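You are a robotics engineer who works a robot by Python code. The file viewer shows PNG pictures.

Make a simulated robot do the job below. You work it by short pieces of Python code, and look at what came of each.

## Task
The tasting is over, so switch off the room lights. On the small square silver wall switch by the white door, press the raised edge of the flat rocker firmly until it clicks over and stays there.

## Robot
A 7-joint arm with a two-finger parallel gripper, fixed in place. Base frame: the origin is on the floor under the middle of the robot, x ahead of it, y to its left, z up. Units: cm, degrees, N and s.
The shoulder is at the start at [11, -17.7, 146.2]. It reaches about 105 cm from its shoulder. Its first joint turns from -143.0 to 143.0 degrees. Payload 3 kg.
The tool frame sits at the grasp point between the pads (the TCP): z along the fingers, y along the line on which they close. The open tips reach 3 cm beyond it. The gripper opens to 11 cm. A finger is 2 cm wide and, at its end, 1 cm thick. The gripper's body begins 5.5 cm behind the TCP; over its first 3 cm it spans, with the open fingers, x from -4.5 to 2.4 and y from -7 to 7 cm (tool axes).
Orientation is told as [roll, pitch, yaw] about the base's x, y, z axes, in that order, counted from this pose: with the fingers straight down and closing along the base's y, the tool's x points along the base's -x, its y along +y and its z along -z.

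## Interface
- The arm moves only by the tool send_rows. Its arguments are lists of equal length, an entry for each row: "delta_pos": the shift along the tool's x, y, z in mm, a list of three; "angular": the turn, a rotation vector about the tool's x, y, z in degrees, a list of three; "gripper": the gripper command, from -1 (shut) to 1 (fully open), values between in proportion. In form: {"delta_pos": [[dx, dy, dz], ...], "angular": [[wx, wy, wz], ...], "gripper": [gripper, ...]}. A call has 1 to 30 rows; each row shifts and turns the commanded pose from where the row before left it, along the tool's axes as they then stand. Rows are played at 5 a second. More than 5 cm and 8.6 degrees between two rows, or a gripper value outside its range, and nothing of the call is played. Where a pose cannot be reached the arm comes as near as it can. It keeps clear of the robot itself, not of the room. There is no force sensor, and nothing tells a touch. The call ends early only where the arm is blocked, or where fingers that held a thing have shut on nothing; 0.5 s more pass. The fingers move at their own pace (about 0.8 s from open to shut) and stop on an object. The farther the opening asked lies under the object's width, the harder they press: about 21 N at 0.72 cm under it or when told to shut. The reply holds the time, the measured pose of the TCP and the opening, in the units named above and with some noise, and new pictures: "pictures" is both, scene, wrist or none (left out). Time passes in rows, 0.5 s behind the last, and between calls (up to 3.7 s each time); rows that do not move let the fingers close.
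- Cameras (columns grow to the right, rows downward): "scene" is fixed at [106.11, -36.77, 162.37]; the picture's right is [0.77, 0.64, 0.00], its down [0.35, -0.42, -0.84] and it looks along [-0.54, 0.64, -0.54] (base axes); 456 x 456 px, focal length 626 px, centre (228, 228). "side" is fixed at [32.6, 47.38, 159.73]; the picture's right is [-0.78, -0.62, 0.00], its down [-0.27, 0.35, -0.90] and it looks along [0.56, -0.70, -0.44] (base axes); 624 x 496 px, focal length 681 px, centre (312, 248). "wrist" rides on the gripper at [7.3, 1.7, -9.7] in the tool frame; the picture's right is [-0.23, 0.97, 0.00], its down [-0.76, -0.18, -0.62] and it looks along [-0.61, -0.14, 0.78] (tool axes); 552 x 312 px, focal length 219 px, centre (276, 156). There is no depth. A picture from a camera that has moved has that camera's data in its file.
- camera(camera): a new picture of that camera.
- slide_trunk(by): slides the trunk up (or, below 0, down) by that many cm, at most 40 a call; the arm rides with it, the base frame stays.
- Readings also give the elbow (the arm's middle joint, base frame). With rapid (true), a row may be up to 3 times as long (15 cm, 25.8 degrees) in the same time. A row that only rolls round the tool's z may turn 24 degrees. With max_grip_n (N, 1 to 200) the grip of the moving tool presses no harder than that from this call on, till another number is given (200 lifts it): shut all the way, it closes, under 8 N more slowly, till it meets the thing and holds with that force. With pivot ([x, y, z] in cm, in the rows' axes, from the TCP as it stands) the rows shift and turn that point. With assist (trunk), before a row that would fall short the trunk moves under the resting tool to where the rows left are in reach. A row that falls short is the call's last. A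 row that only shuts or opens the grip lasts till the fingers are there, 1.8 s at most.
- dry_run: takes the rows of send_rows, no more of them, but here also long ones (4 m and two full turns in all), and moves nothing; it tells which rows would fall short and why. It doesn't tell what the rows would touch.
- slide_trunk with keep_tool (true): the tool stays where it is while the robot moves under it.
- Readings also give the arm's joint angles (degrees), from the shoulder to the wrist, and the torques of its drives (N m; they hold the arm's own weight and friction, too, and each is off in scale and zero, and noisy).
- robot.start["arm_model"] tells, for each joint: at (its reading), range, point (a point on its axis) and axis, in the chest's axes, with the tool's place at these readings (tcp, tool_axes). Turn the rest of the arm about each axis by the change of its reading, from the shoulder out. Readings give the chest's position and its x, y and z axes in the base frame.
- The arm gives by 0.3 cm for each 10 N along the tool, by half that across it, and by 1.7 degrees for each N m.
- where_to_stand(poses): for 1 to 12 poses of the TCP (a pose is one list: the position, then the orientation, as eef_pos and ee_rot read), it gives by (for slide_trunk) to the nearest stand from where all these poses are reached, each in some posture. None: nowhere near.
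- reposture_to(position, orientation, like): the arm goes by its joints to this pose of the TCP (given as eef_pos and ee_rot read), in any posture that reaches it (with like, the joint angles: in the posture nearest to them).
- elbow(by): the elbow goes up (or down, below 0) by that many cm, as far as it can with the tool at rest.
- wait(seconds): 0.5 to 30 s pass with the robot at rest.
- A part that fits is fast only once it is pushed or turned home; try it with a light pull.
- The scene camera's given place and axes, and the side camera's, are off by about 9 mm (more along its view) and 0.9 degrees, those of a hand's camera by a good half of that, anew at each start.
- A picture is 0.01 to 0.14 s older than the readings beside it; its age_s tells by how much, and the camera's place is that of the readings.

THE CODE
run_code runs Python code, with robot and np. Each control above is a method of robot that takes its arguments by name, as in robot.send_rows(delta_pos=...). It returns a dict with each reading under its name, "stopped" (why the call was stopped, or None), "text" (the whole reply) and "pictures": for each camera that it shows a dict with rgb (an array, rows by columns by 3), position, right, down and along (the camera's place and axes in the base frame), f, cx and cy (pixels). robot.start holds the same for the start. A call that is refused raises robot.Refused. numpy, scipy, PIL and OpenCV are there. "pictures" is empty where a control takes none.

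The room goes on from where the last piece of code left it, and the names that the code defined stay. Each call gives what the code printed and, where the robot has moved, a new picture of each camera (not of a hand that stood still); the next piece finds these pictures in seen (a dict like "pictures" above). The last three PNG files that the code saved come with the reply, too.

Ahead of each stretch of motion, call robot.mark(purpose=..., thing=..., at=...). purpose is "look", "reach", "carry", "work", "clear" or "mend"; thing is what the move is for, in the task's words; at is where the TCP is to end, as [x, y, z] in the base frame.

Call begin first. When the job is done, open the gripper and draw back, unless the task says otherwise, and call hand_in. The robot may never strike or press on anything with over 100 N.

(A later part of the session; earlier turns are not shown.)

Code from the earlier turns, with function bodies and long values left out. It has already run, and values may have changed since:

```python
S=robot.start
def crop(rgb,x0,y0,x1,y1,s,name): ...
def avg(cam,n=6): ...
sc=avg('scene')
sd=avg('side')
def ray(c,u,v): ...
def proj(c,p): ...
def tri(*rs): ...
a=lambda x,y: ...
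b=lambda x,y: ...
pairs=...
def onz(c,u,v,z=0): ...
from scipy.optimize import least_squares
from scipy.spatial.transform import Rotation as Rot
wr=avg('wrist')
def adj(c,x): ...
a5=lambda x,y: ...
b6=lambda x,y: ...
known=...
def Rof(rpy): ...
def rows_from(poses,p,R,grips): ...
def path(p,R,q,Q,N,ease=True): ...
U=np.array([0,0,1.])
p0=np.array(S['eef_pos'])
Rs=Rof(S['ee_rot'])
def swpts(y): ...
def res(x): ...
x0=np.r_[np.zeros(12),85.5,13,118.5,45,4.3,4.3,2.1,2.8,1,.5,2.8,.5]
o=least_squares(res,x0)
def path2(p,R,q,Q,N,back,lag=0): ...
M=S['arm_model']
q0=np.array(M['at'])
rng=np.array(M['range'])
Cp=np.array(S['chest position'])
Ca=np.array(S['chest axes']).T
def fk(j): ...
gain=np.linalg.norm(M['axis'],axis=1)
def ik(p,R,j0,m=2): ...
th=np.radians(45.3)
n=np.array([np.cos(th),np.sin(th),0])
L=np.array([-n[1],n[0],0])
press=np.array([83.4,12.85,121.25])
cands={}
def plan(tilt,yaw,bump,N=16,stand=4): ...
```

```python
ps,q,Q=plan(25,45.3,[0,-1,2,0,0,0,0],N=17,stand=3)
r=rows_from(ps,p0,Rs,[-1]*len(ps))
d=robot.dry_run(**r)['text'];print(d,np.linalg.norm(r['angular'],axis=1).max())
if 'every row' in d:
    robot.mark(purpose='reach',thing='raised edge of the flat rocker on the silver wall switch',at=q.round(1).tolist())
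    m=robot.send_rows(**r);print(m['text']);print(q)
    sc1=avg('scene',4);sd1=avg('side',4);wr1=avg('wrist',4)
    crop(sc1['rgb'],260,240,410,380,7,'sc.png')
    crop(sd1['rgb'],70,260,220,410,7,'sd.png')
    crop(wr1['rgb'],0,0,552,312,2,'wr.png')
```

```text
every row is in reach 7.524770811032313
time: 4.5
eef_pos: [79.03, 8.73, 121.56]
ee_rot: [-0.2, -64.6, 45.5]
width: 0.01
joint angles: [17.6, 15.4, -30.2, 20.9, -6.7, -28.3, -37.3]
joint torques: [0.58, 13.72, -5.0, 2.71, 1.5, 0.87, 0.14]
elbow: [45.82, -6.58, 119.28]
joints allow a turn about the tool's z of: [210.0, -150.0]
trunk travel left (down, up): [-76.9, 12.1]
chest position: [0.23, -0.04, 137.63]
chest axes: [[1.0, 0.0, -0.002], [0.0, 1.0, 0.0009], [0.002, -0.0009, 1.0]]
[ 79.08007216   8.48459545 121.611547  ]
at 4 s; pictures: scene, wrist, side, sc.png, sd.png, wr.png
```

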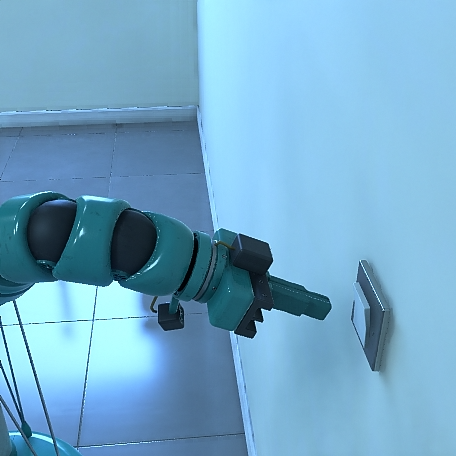

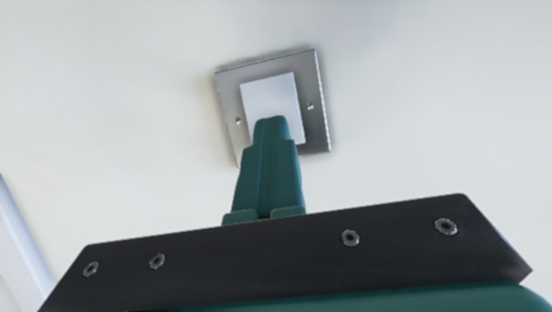

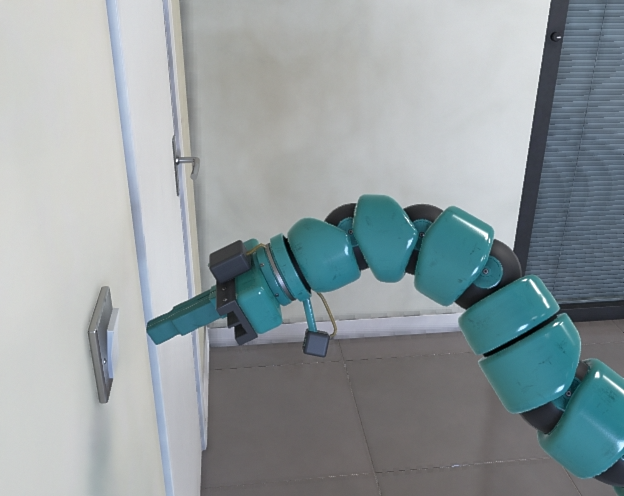

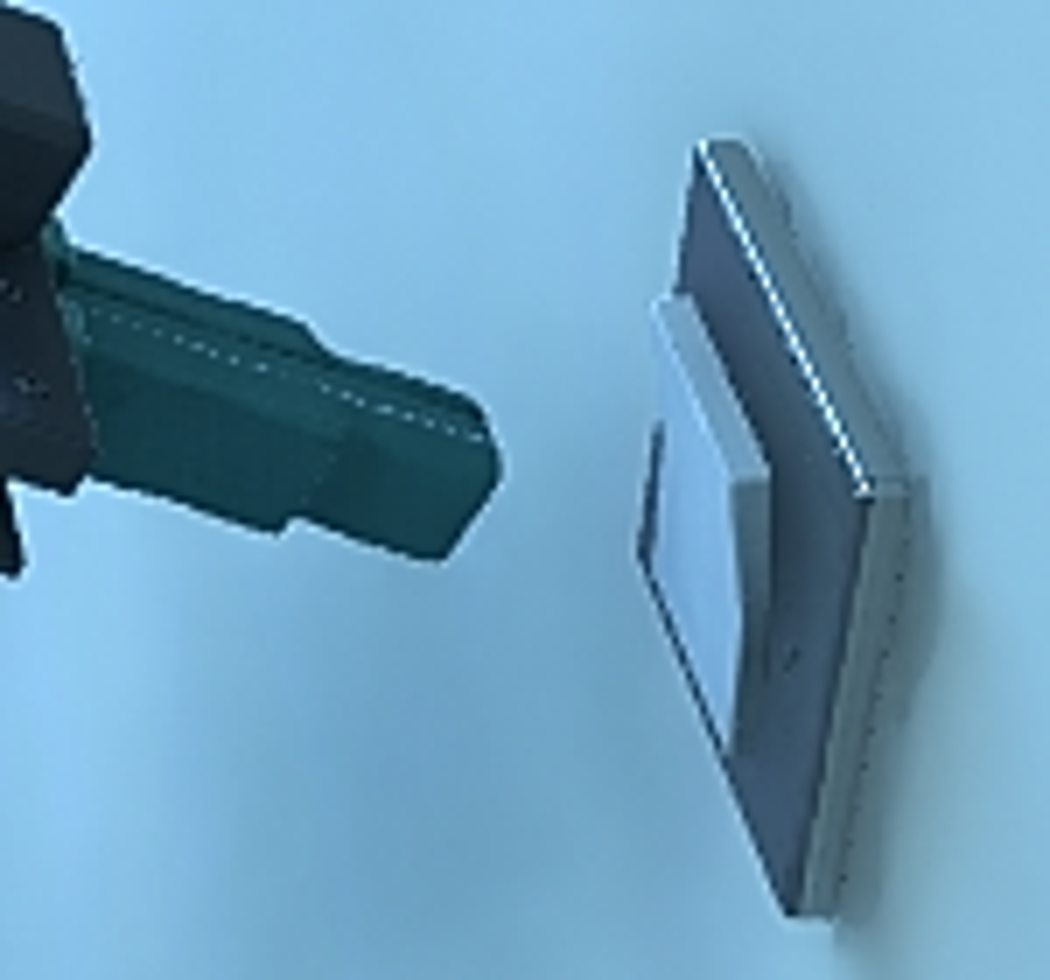

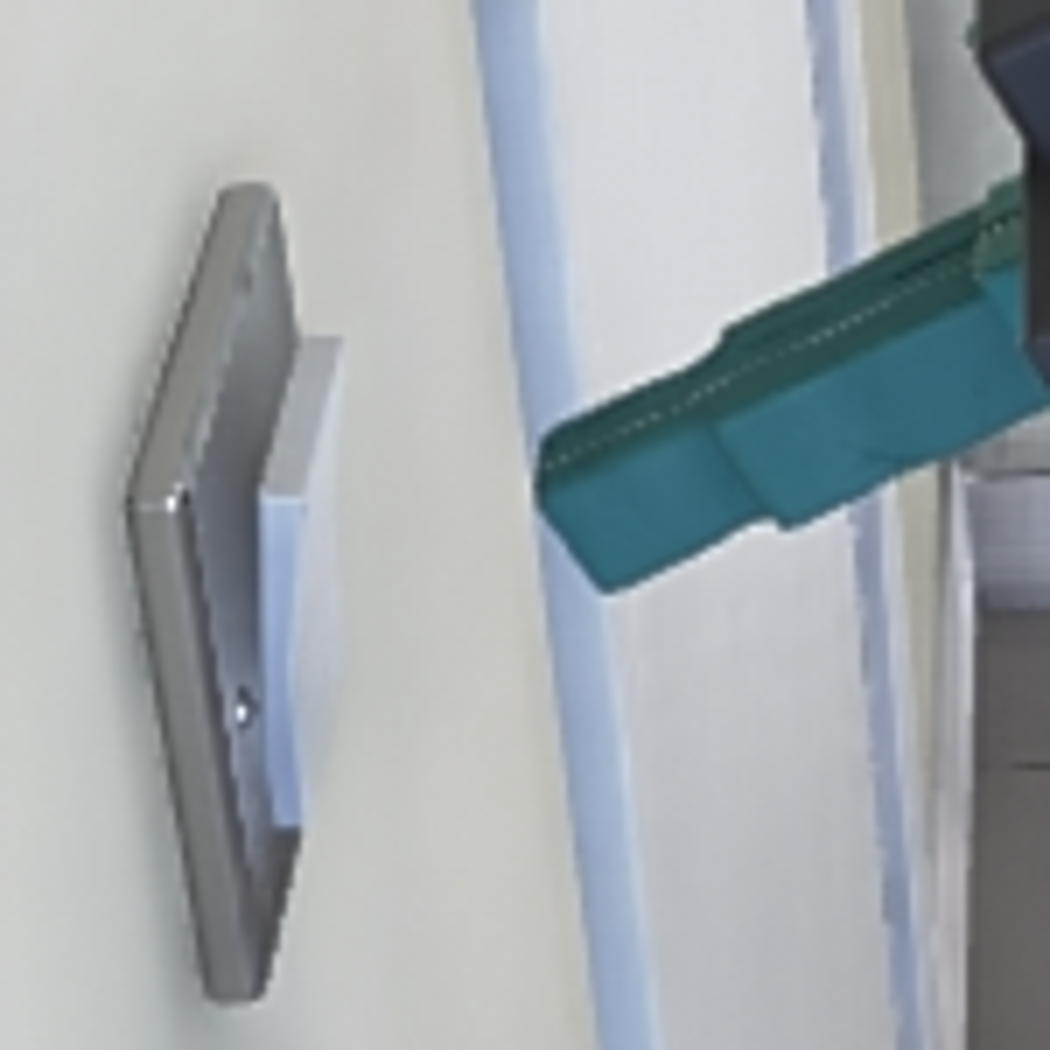

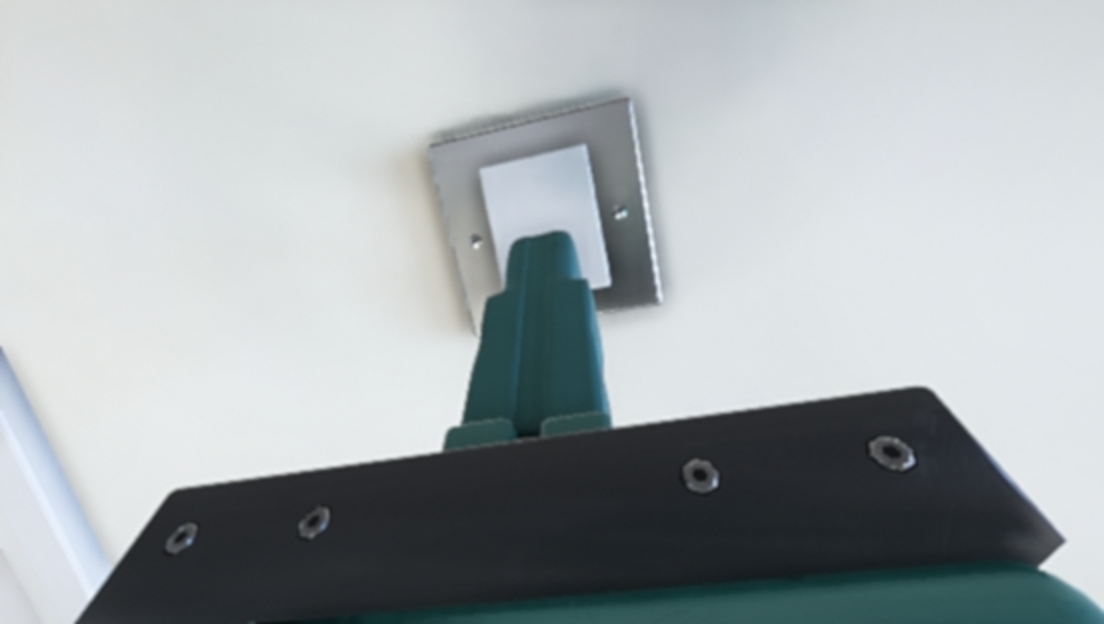

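```python
C1,C2=adj(sc,o.x[:6]),adj(sd,o.x[6:12]);W=swpts(o.x[12:])
p1=np.array(m['eef_pos']);R1=Rof(m['ee_rot'])
for t in([-1,1,3],[-1,-1,3],[1,1,3],[1,-1,3]):
    X=p1+R1@t;print(t,X.round(2),((proj(C1,X)-[260,240])*7).round(),((proj(C2,X)-[70,260])*7).round(),(proj(wr1,X)*2).round())
for k,v in W.items(): print(k,(proj(wr1,v)*2).round())
tip,e=tri(ray(C1,260+494/7,240+436/7),ray(C2,70+537/7,260+468/7))
top=(W['rTL']+W['rTR'])/2
print(tip,e,[(top-tip)@v for v in(n,L,U)])
```

```text
[-1, 1, 3] [ 80.53  11.66 121.18] [488. 392.] [521. 498.] [587. 269.]
[-1, -1, 3] [ 81.95  10.26 121.18] [520. 475.] [534. 421.] [531. 280.]
[1, 1, 3] [ 79.93  11.05 119.37] [423. 487.] [595. 601.] [576. 218.]
[1, -1, 3] [ 81.35   9.65 119.37] [453. 572.] [606. 522.] [515. 231.]
plTL [666. 293.]
plTR [481. 326.]
plBL [635.  89.]
plBR [434. 139.]
rTL [613. 274.]
rTR [514. 293.]
rTLb [613. 274.]
rTRb [517. 292.]
rBL [589. 136.]
rBR [487. 160.]
[ 81.10145154  10.92649471 121.06931157] [np.float64(0.00472295518900253), np.float64(0.004722955189002206)] [np.float64(2.885069420811746), np.float64(-0.2804488460845232), np.float64(0.8900051021754365)]
at 4 s; pictures: none, as the robot has not moved
```

```python
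ds=[.5,1.3,2.1,2.7,3.1,3.4,3.65,3.85]
side=-.25*L+.1*U
ps=[(q+n*d+side*min(1,d/2.1),Q) for d in ds]
r=rows_from(ps,q,Q,[-1]*len(ps));q2=ps[-1][0]
robot.mark(purpose='work',thing='raised edge of the flat rocker on the silver wall switch',at=q2.round(1).tolist())
m2=robot.send_rows(**r);print(m2['text']);print([(np.array(m2['eef_pos'])-p1)@v for v in(n,L,U)])
sc2=avg('scene',4);sd2=avg('side',4)
crop(sc2['rgb'],260,240,410,380,7,'sc.png')
crop(sd2['rgb'],70,260,220,410,7,'sd.png')
```

```text
time: 6.2
eef_pos: [81.66, 10.68, 121.73]
ee_rot: [-0.2, -64.4, 45.4]
width: 0.01
joint angles: [20.6, 18.1, -29.3, 16.7, -2.3, -24.8, -31.7]
joint torques: [-0.9, 17.49, -7.0, 3.87, 2.18, 6.13, 0.13]
elbow: [48.21, -8.03, 120.77]
joints allow a turn about the tool's z of: [200.0, -140.0]
trunk travel left (down, up): [-76.9, 12.1]
chest position: [0.16, -0.27, 137.6]
chest axes: [[1.0, -0.0006, -0.0008], [0.0006, 1.0, 0.002], [0.0008, -0.002, 1.0]]
[np.float64(3.235987042443957), np.float64(-0.4977829458054849), np.float64(0.1700000000000017)]
at 6 s; pictures: scene, wrist, side, sc.png, sd.png
```

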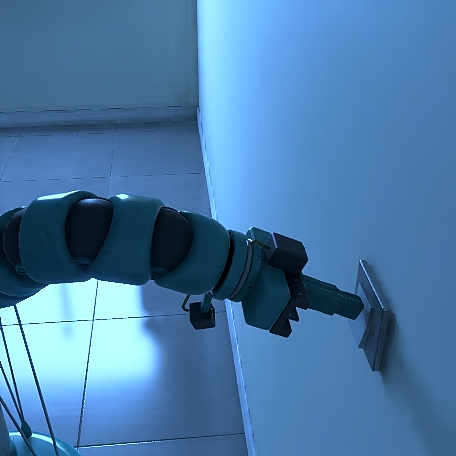

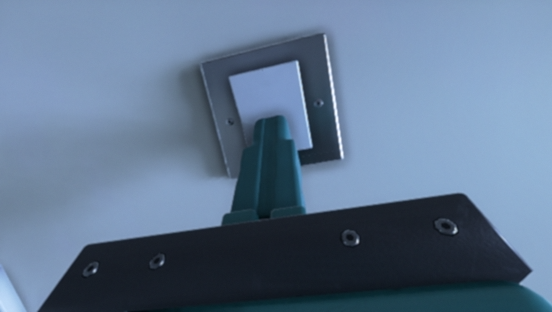

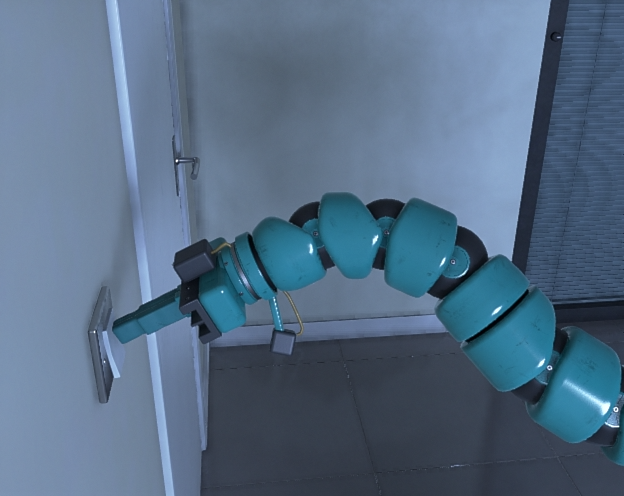

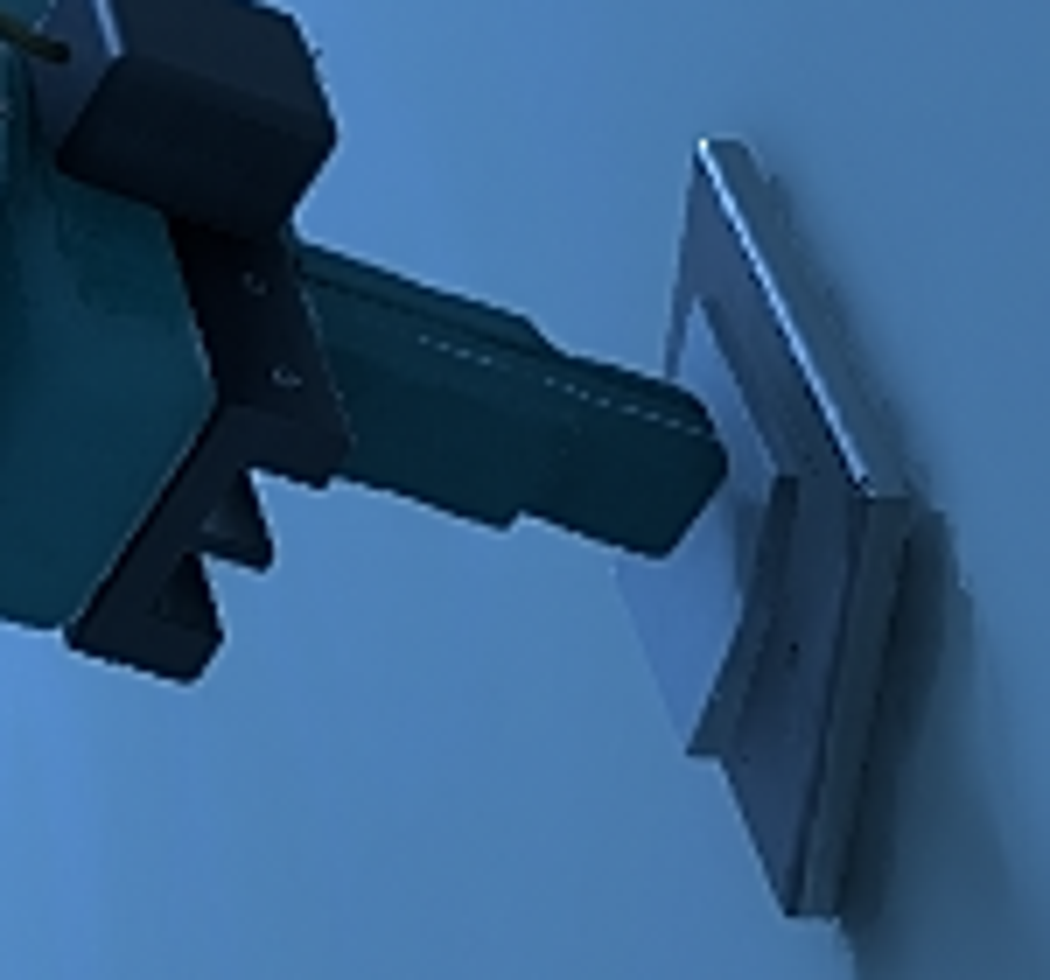

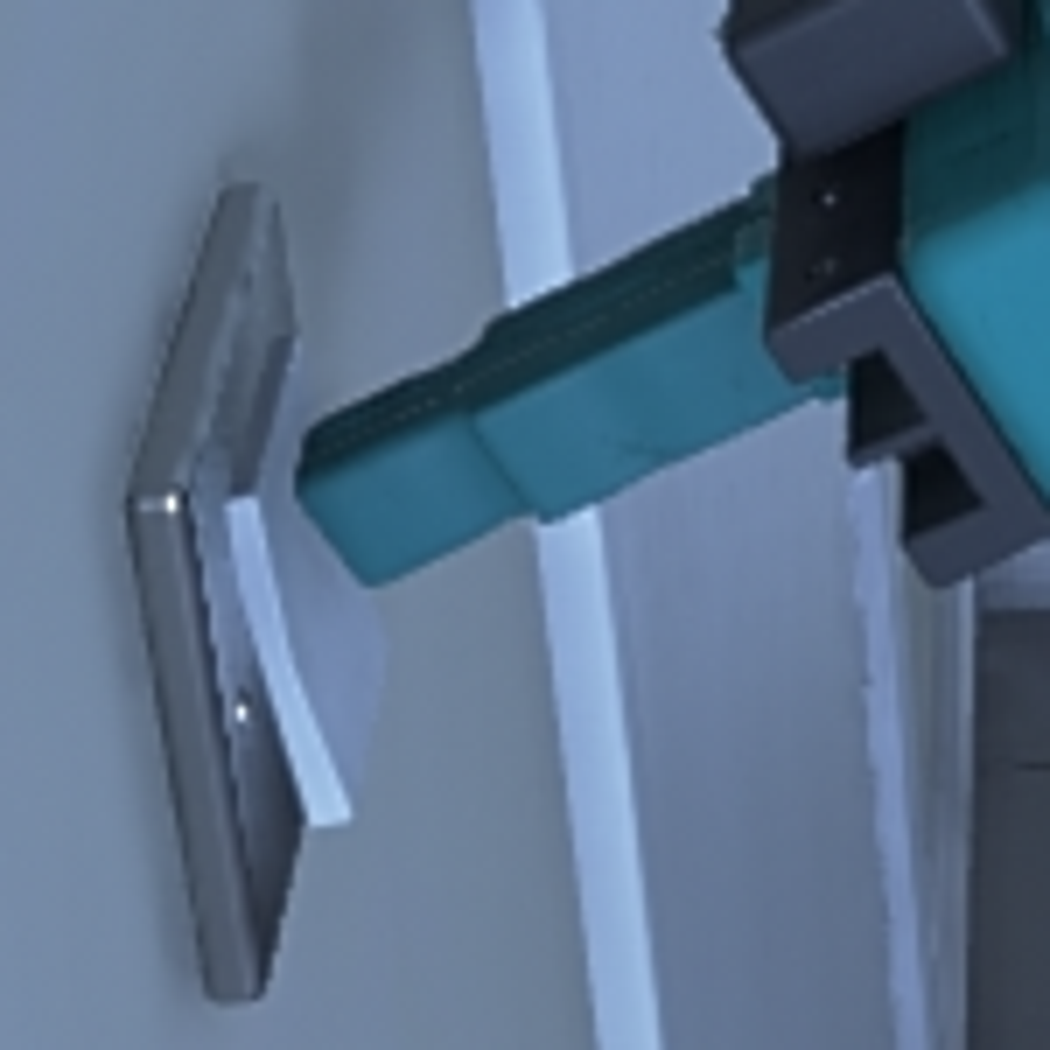

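```python
opts={}
for name,dv,Qe in(('straight12',-12*n,Q),('straight10',-10*n,Q),('right',-12*n-4*L,Q),('rightyaw',-12*n-4*L,Rof([0,-65,53])),('down',-12*n-4*L-3*U,Rof([0,-60,55]))):
    ps=path(q2,Q,q2+dv,Qe,8)
    opts[name]=(rows_from(ps,q2,Q,[-1,-1,1,1,1,1,1,1]),q2+dv)
    print(name,robot.dry_run(**opts[name][0])['text'][:160])
```

```text
straight12 every row is in reach
straight10 every row is in reach
right every row is in reach
rightyaw every row is in reach
down every row is in reach
at 6 s; pictures: scene, wrist, side
```

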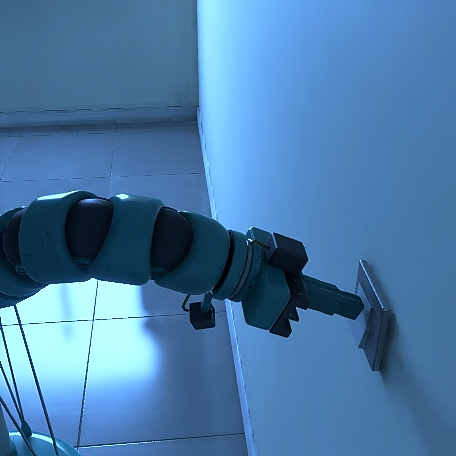

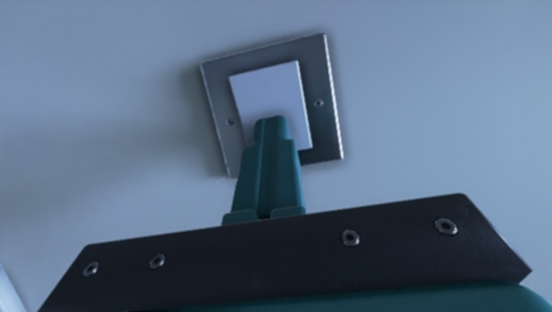

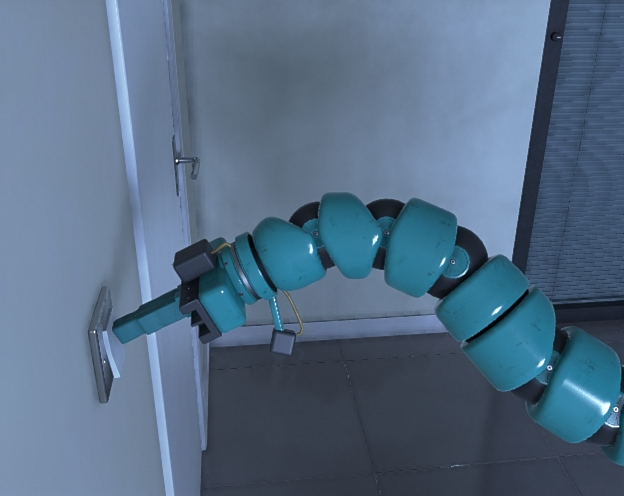

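```python
r,e=opts['straight12']
robot.mark(purpose='clear',thing='silver wall switch',at=e.round(1).tolist())
m3=robot.send_rows(**r);print(m3['text'])
sd3=avg('side',4);crop(sd3['rgb'],70,260,220,410,7,'sd.png')
```

```text
time: 8.1
eef_pos: [73.29, 2.78, 121.64]
ee_rot: [0.2, -64.9, 44.9]
width: 10.98
joint angles: [10.4, 12.5, -28.9, 28.5, -9.0, -35.0, -45.1]
joint torques: [1.06, 13.9, -3.78, 2.12, 2.12, 0.88, 0.15]
elbow: [42.45, -6.2, 117.67]
joints allow a turn about the tool's z of: [220.0, -160.0]
trunk travel left (down, up): [-76.9, 12.1]
chest position: [0.26, -0.09, 137.61]
chest axes: [[1.0, -0.0001, -0.0017], [0.0001, 1.0, 0.001], [0.0017, -0.001, 1.0]]
at 8 s; pictures: scene, wrist, side, sd.png
```

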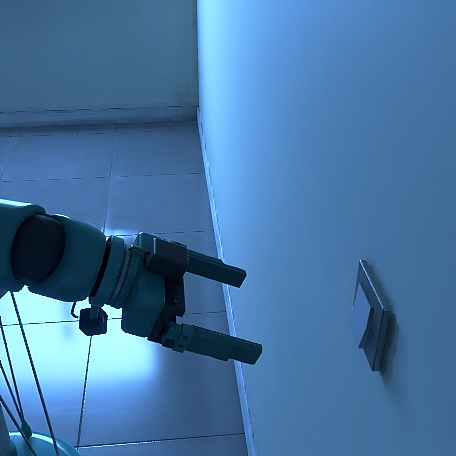

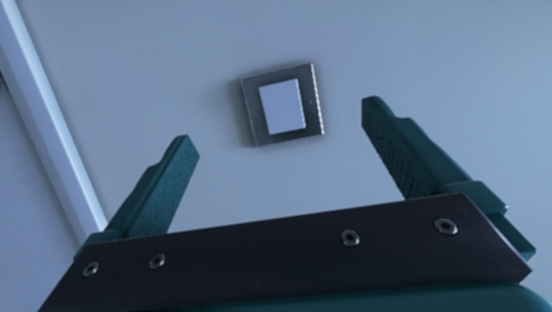

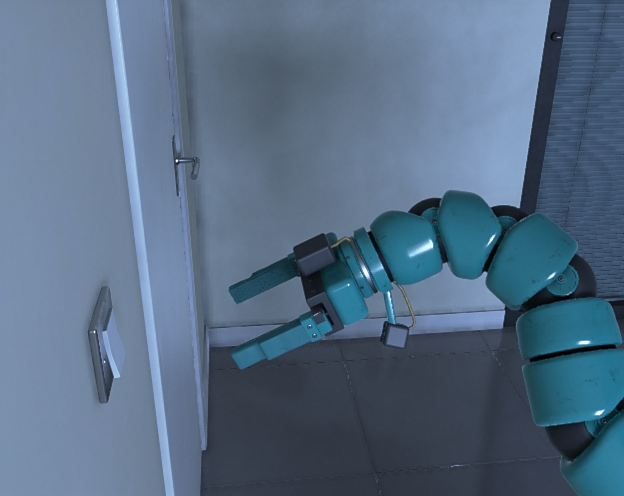

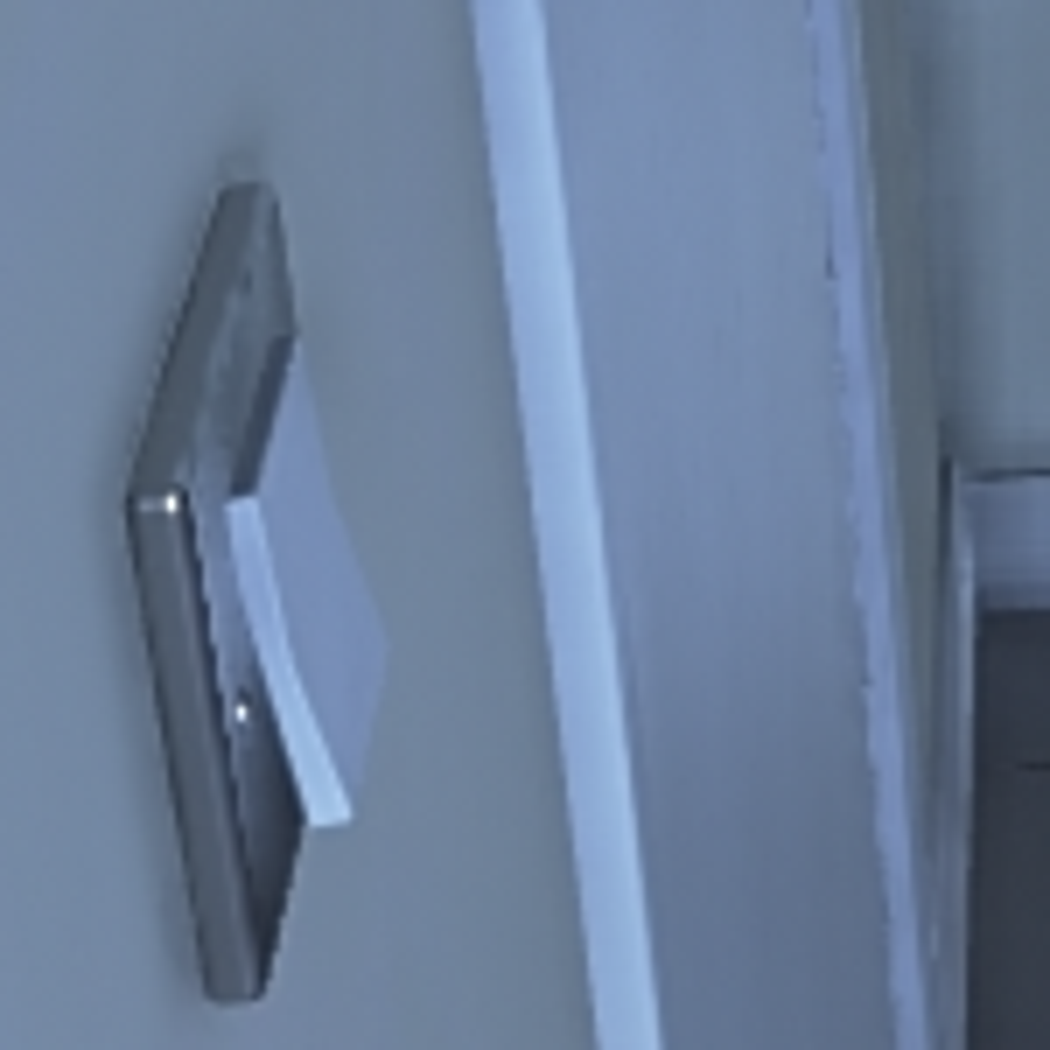

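Request:
hand_in()

```text
Handed in.
```

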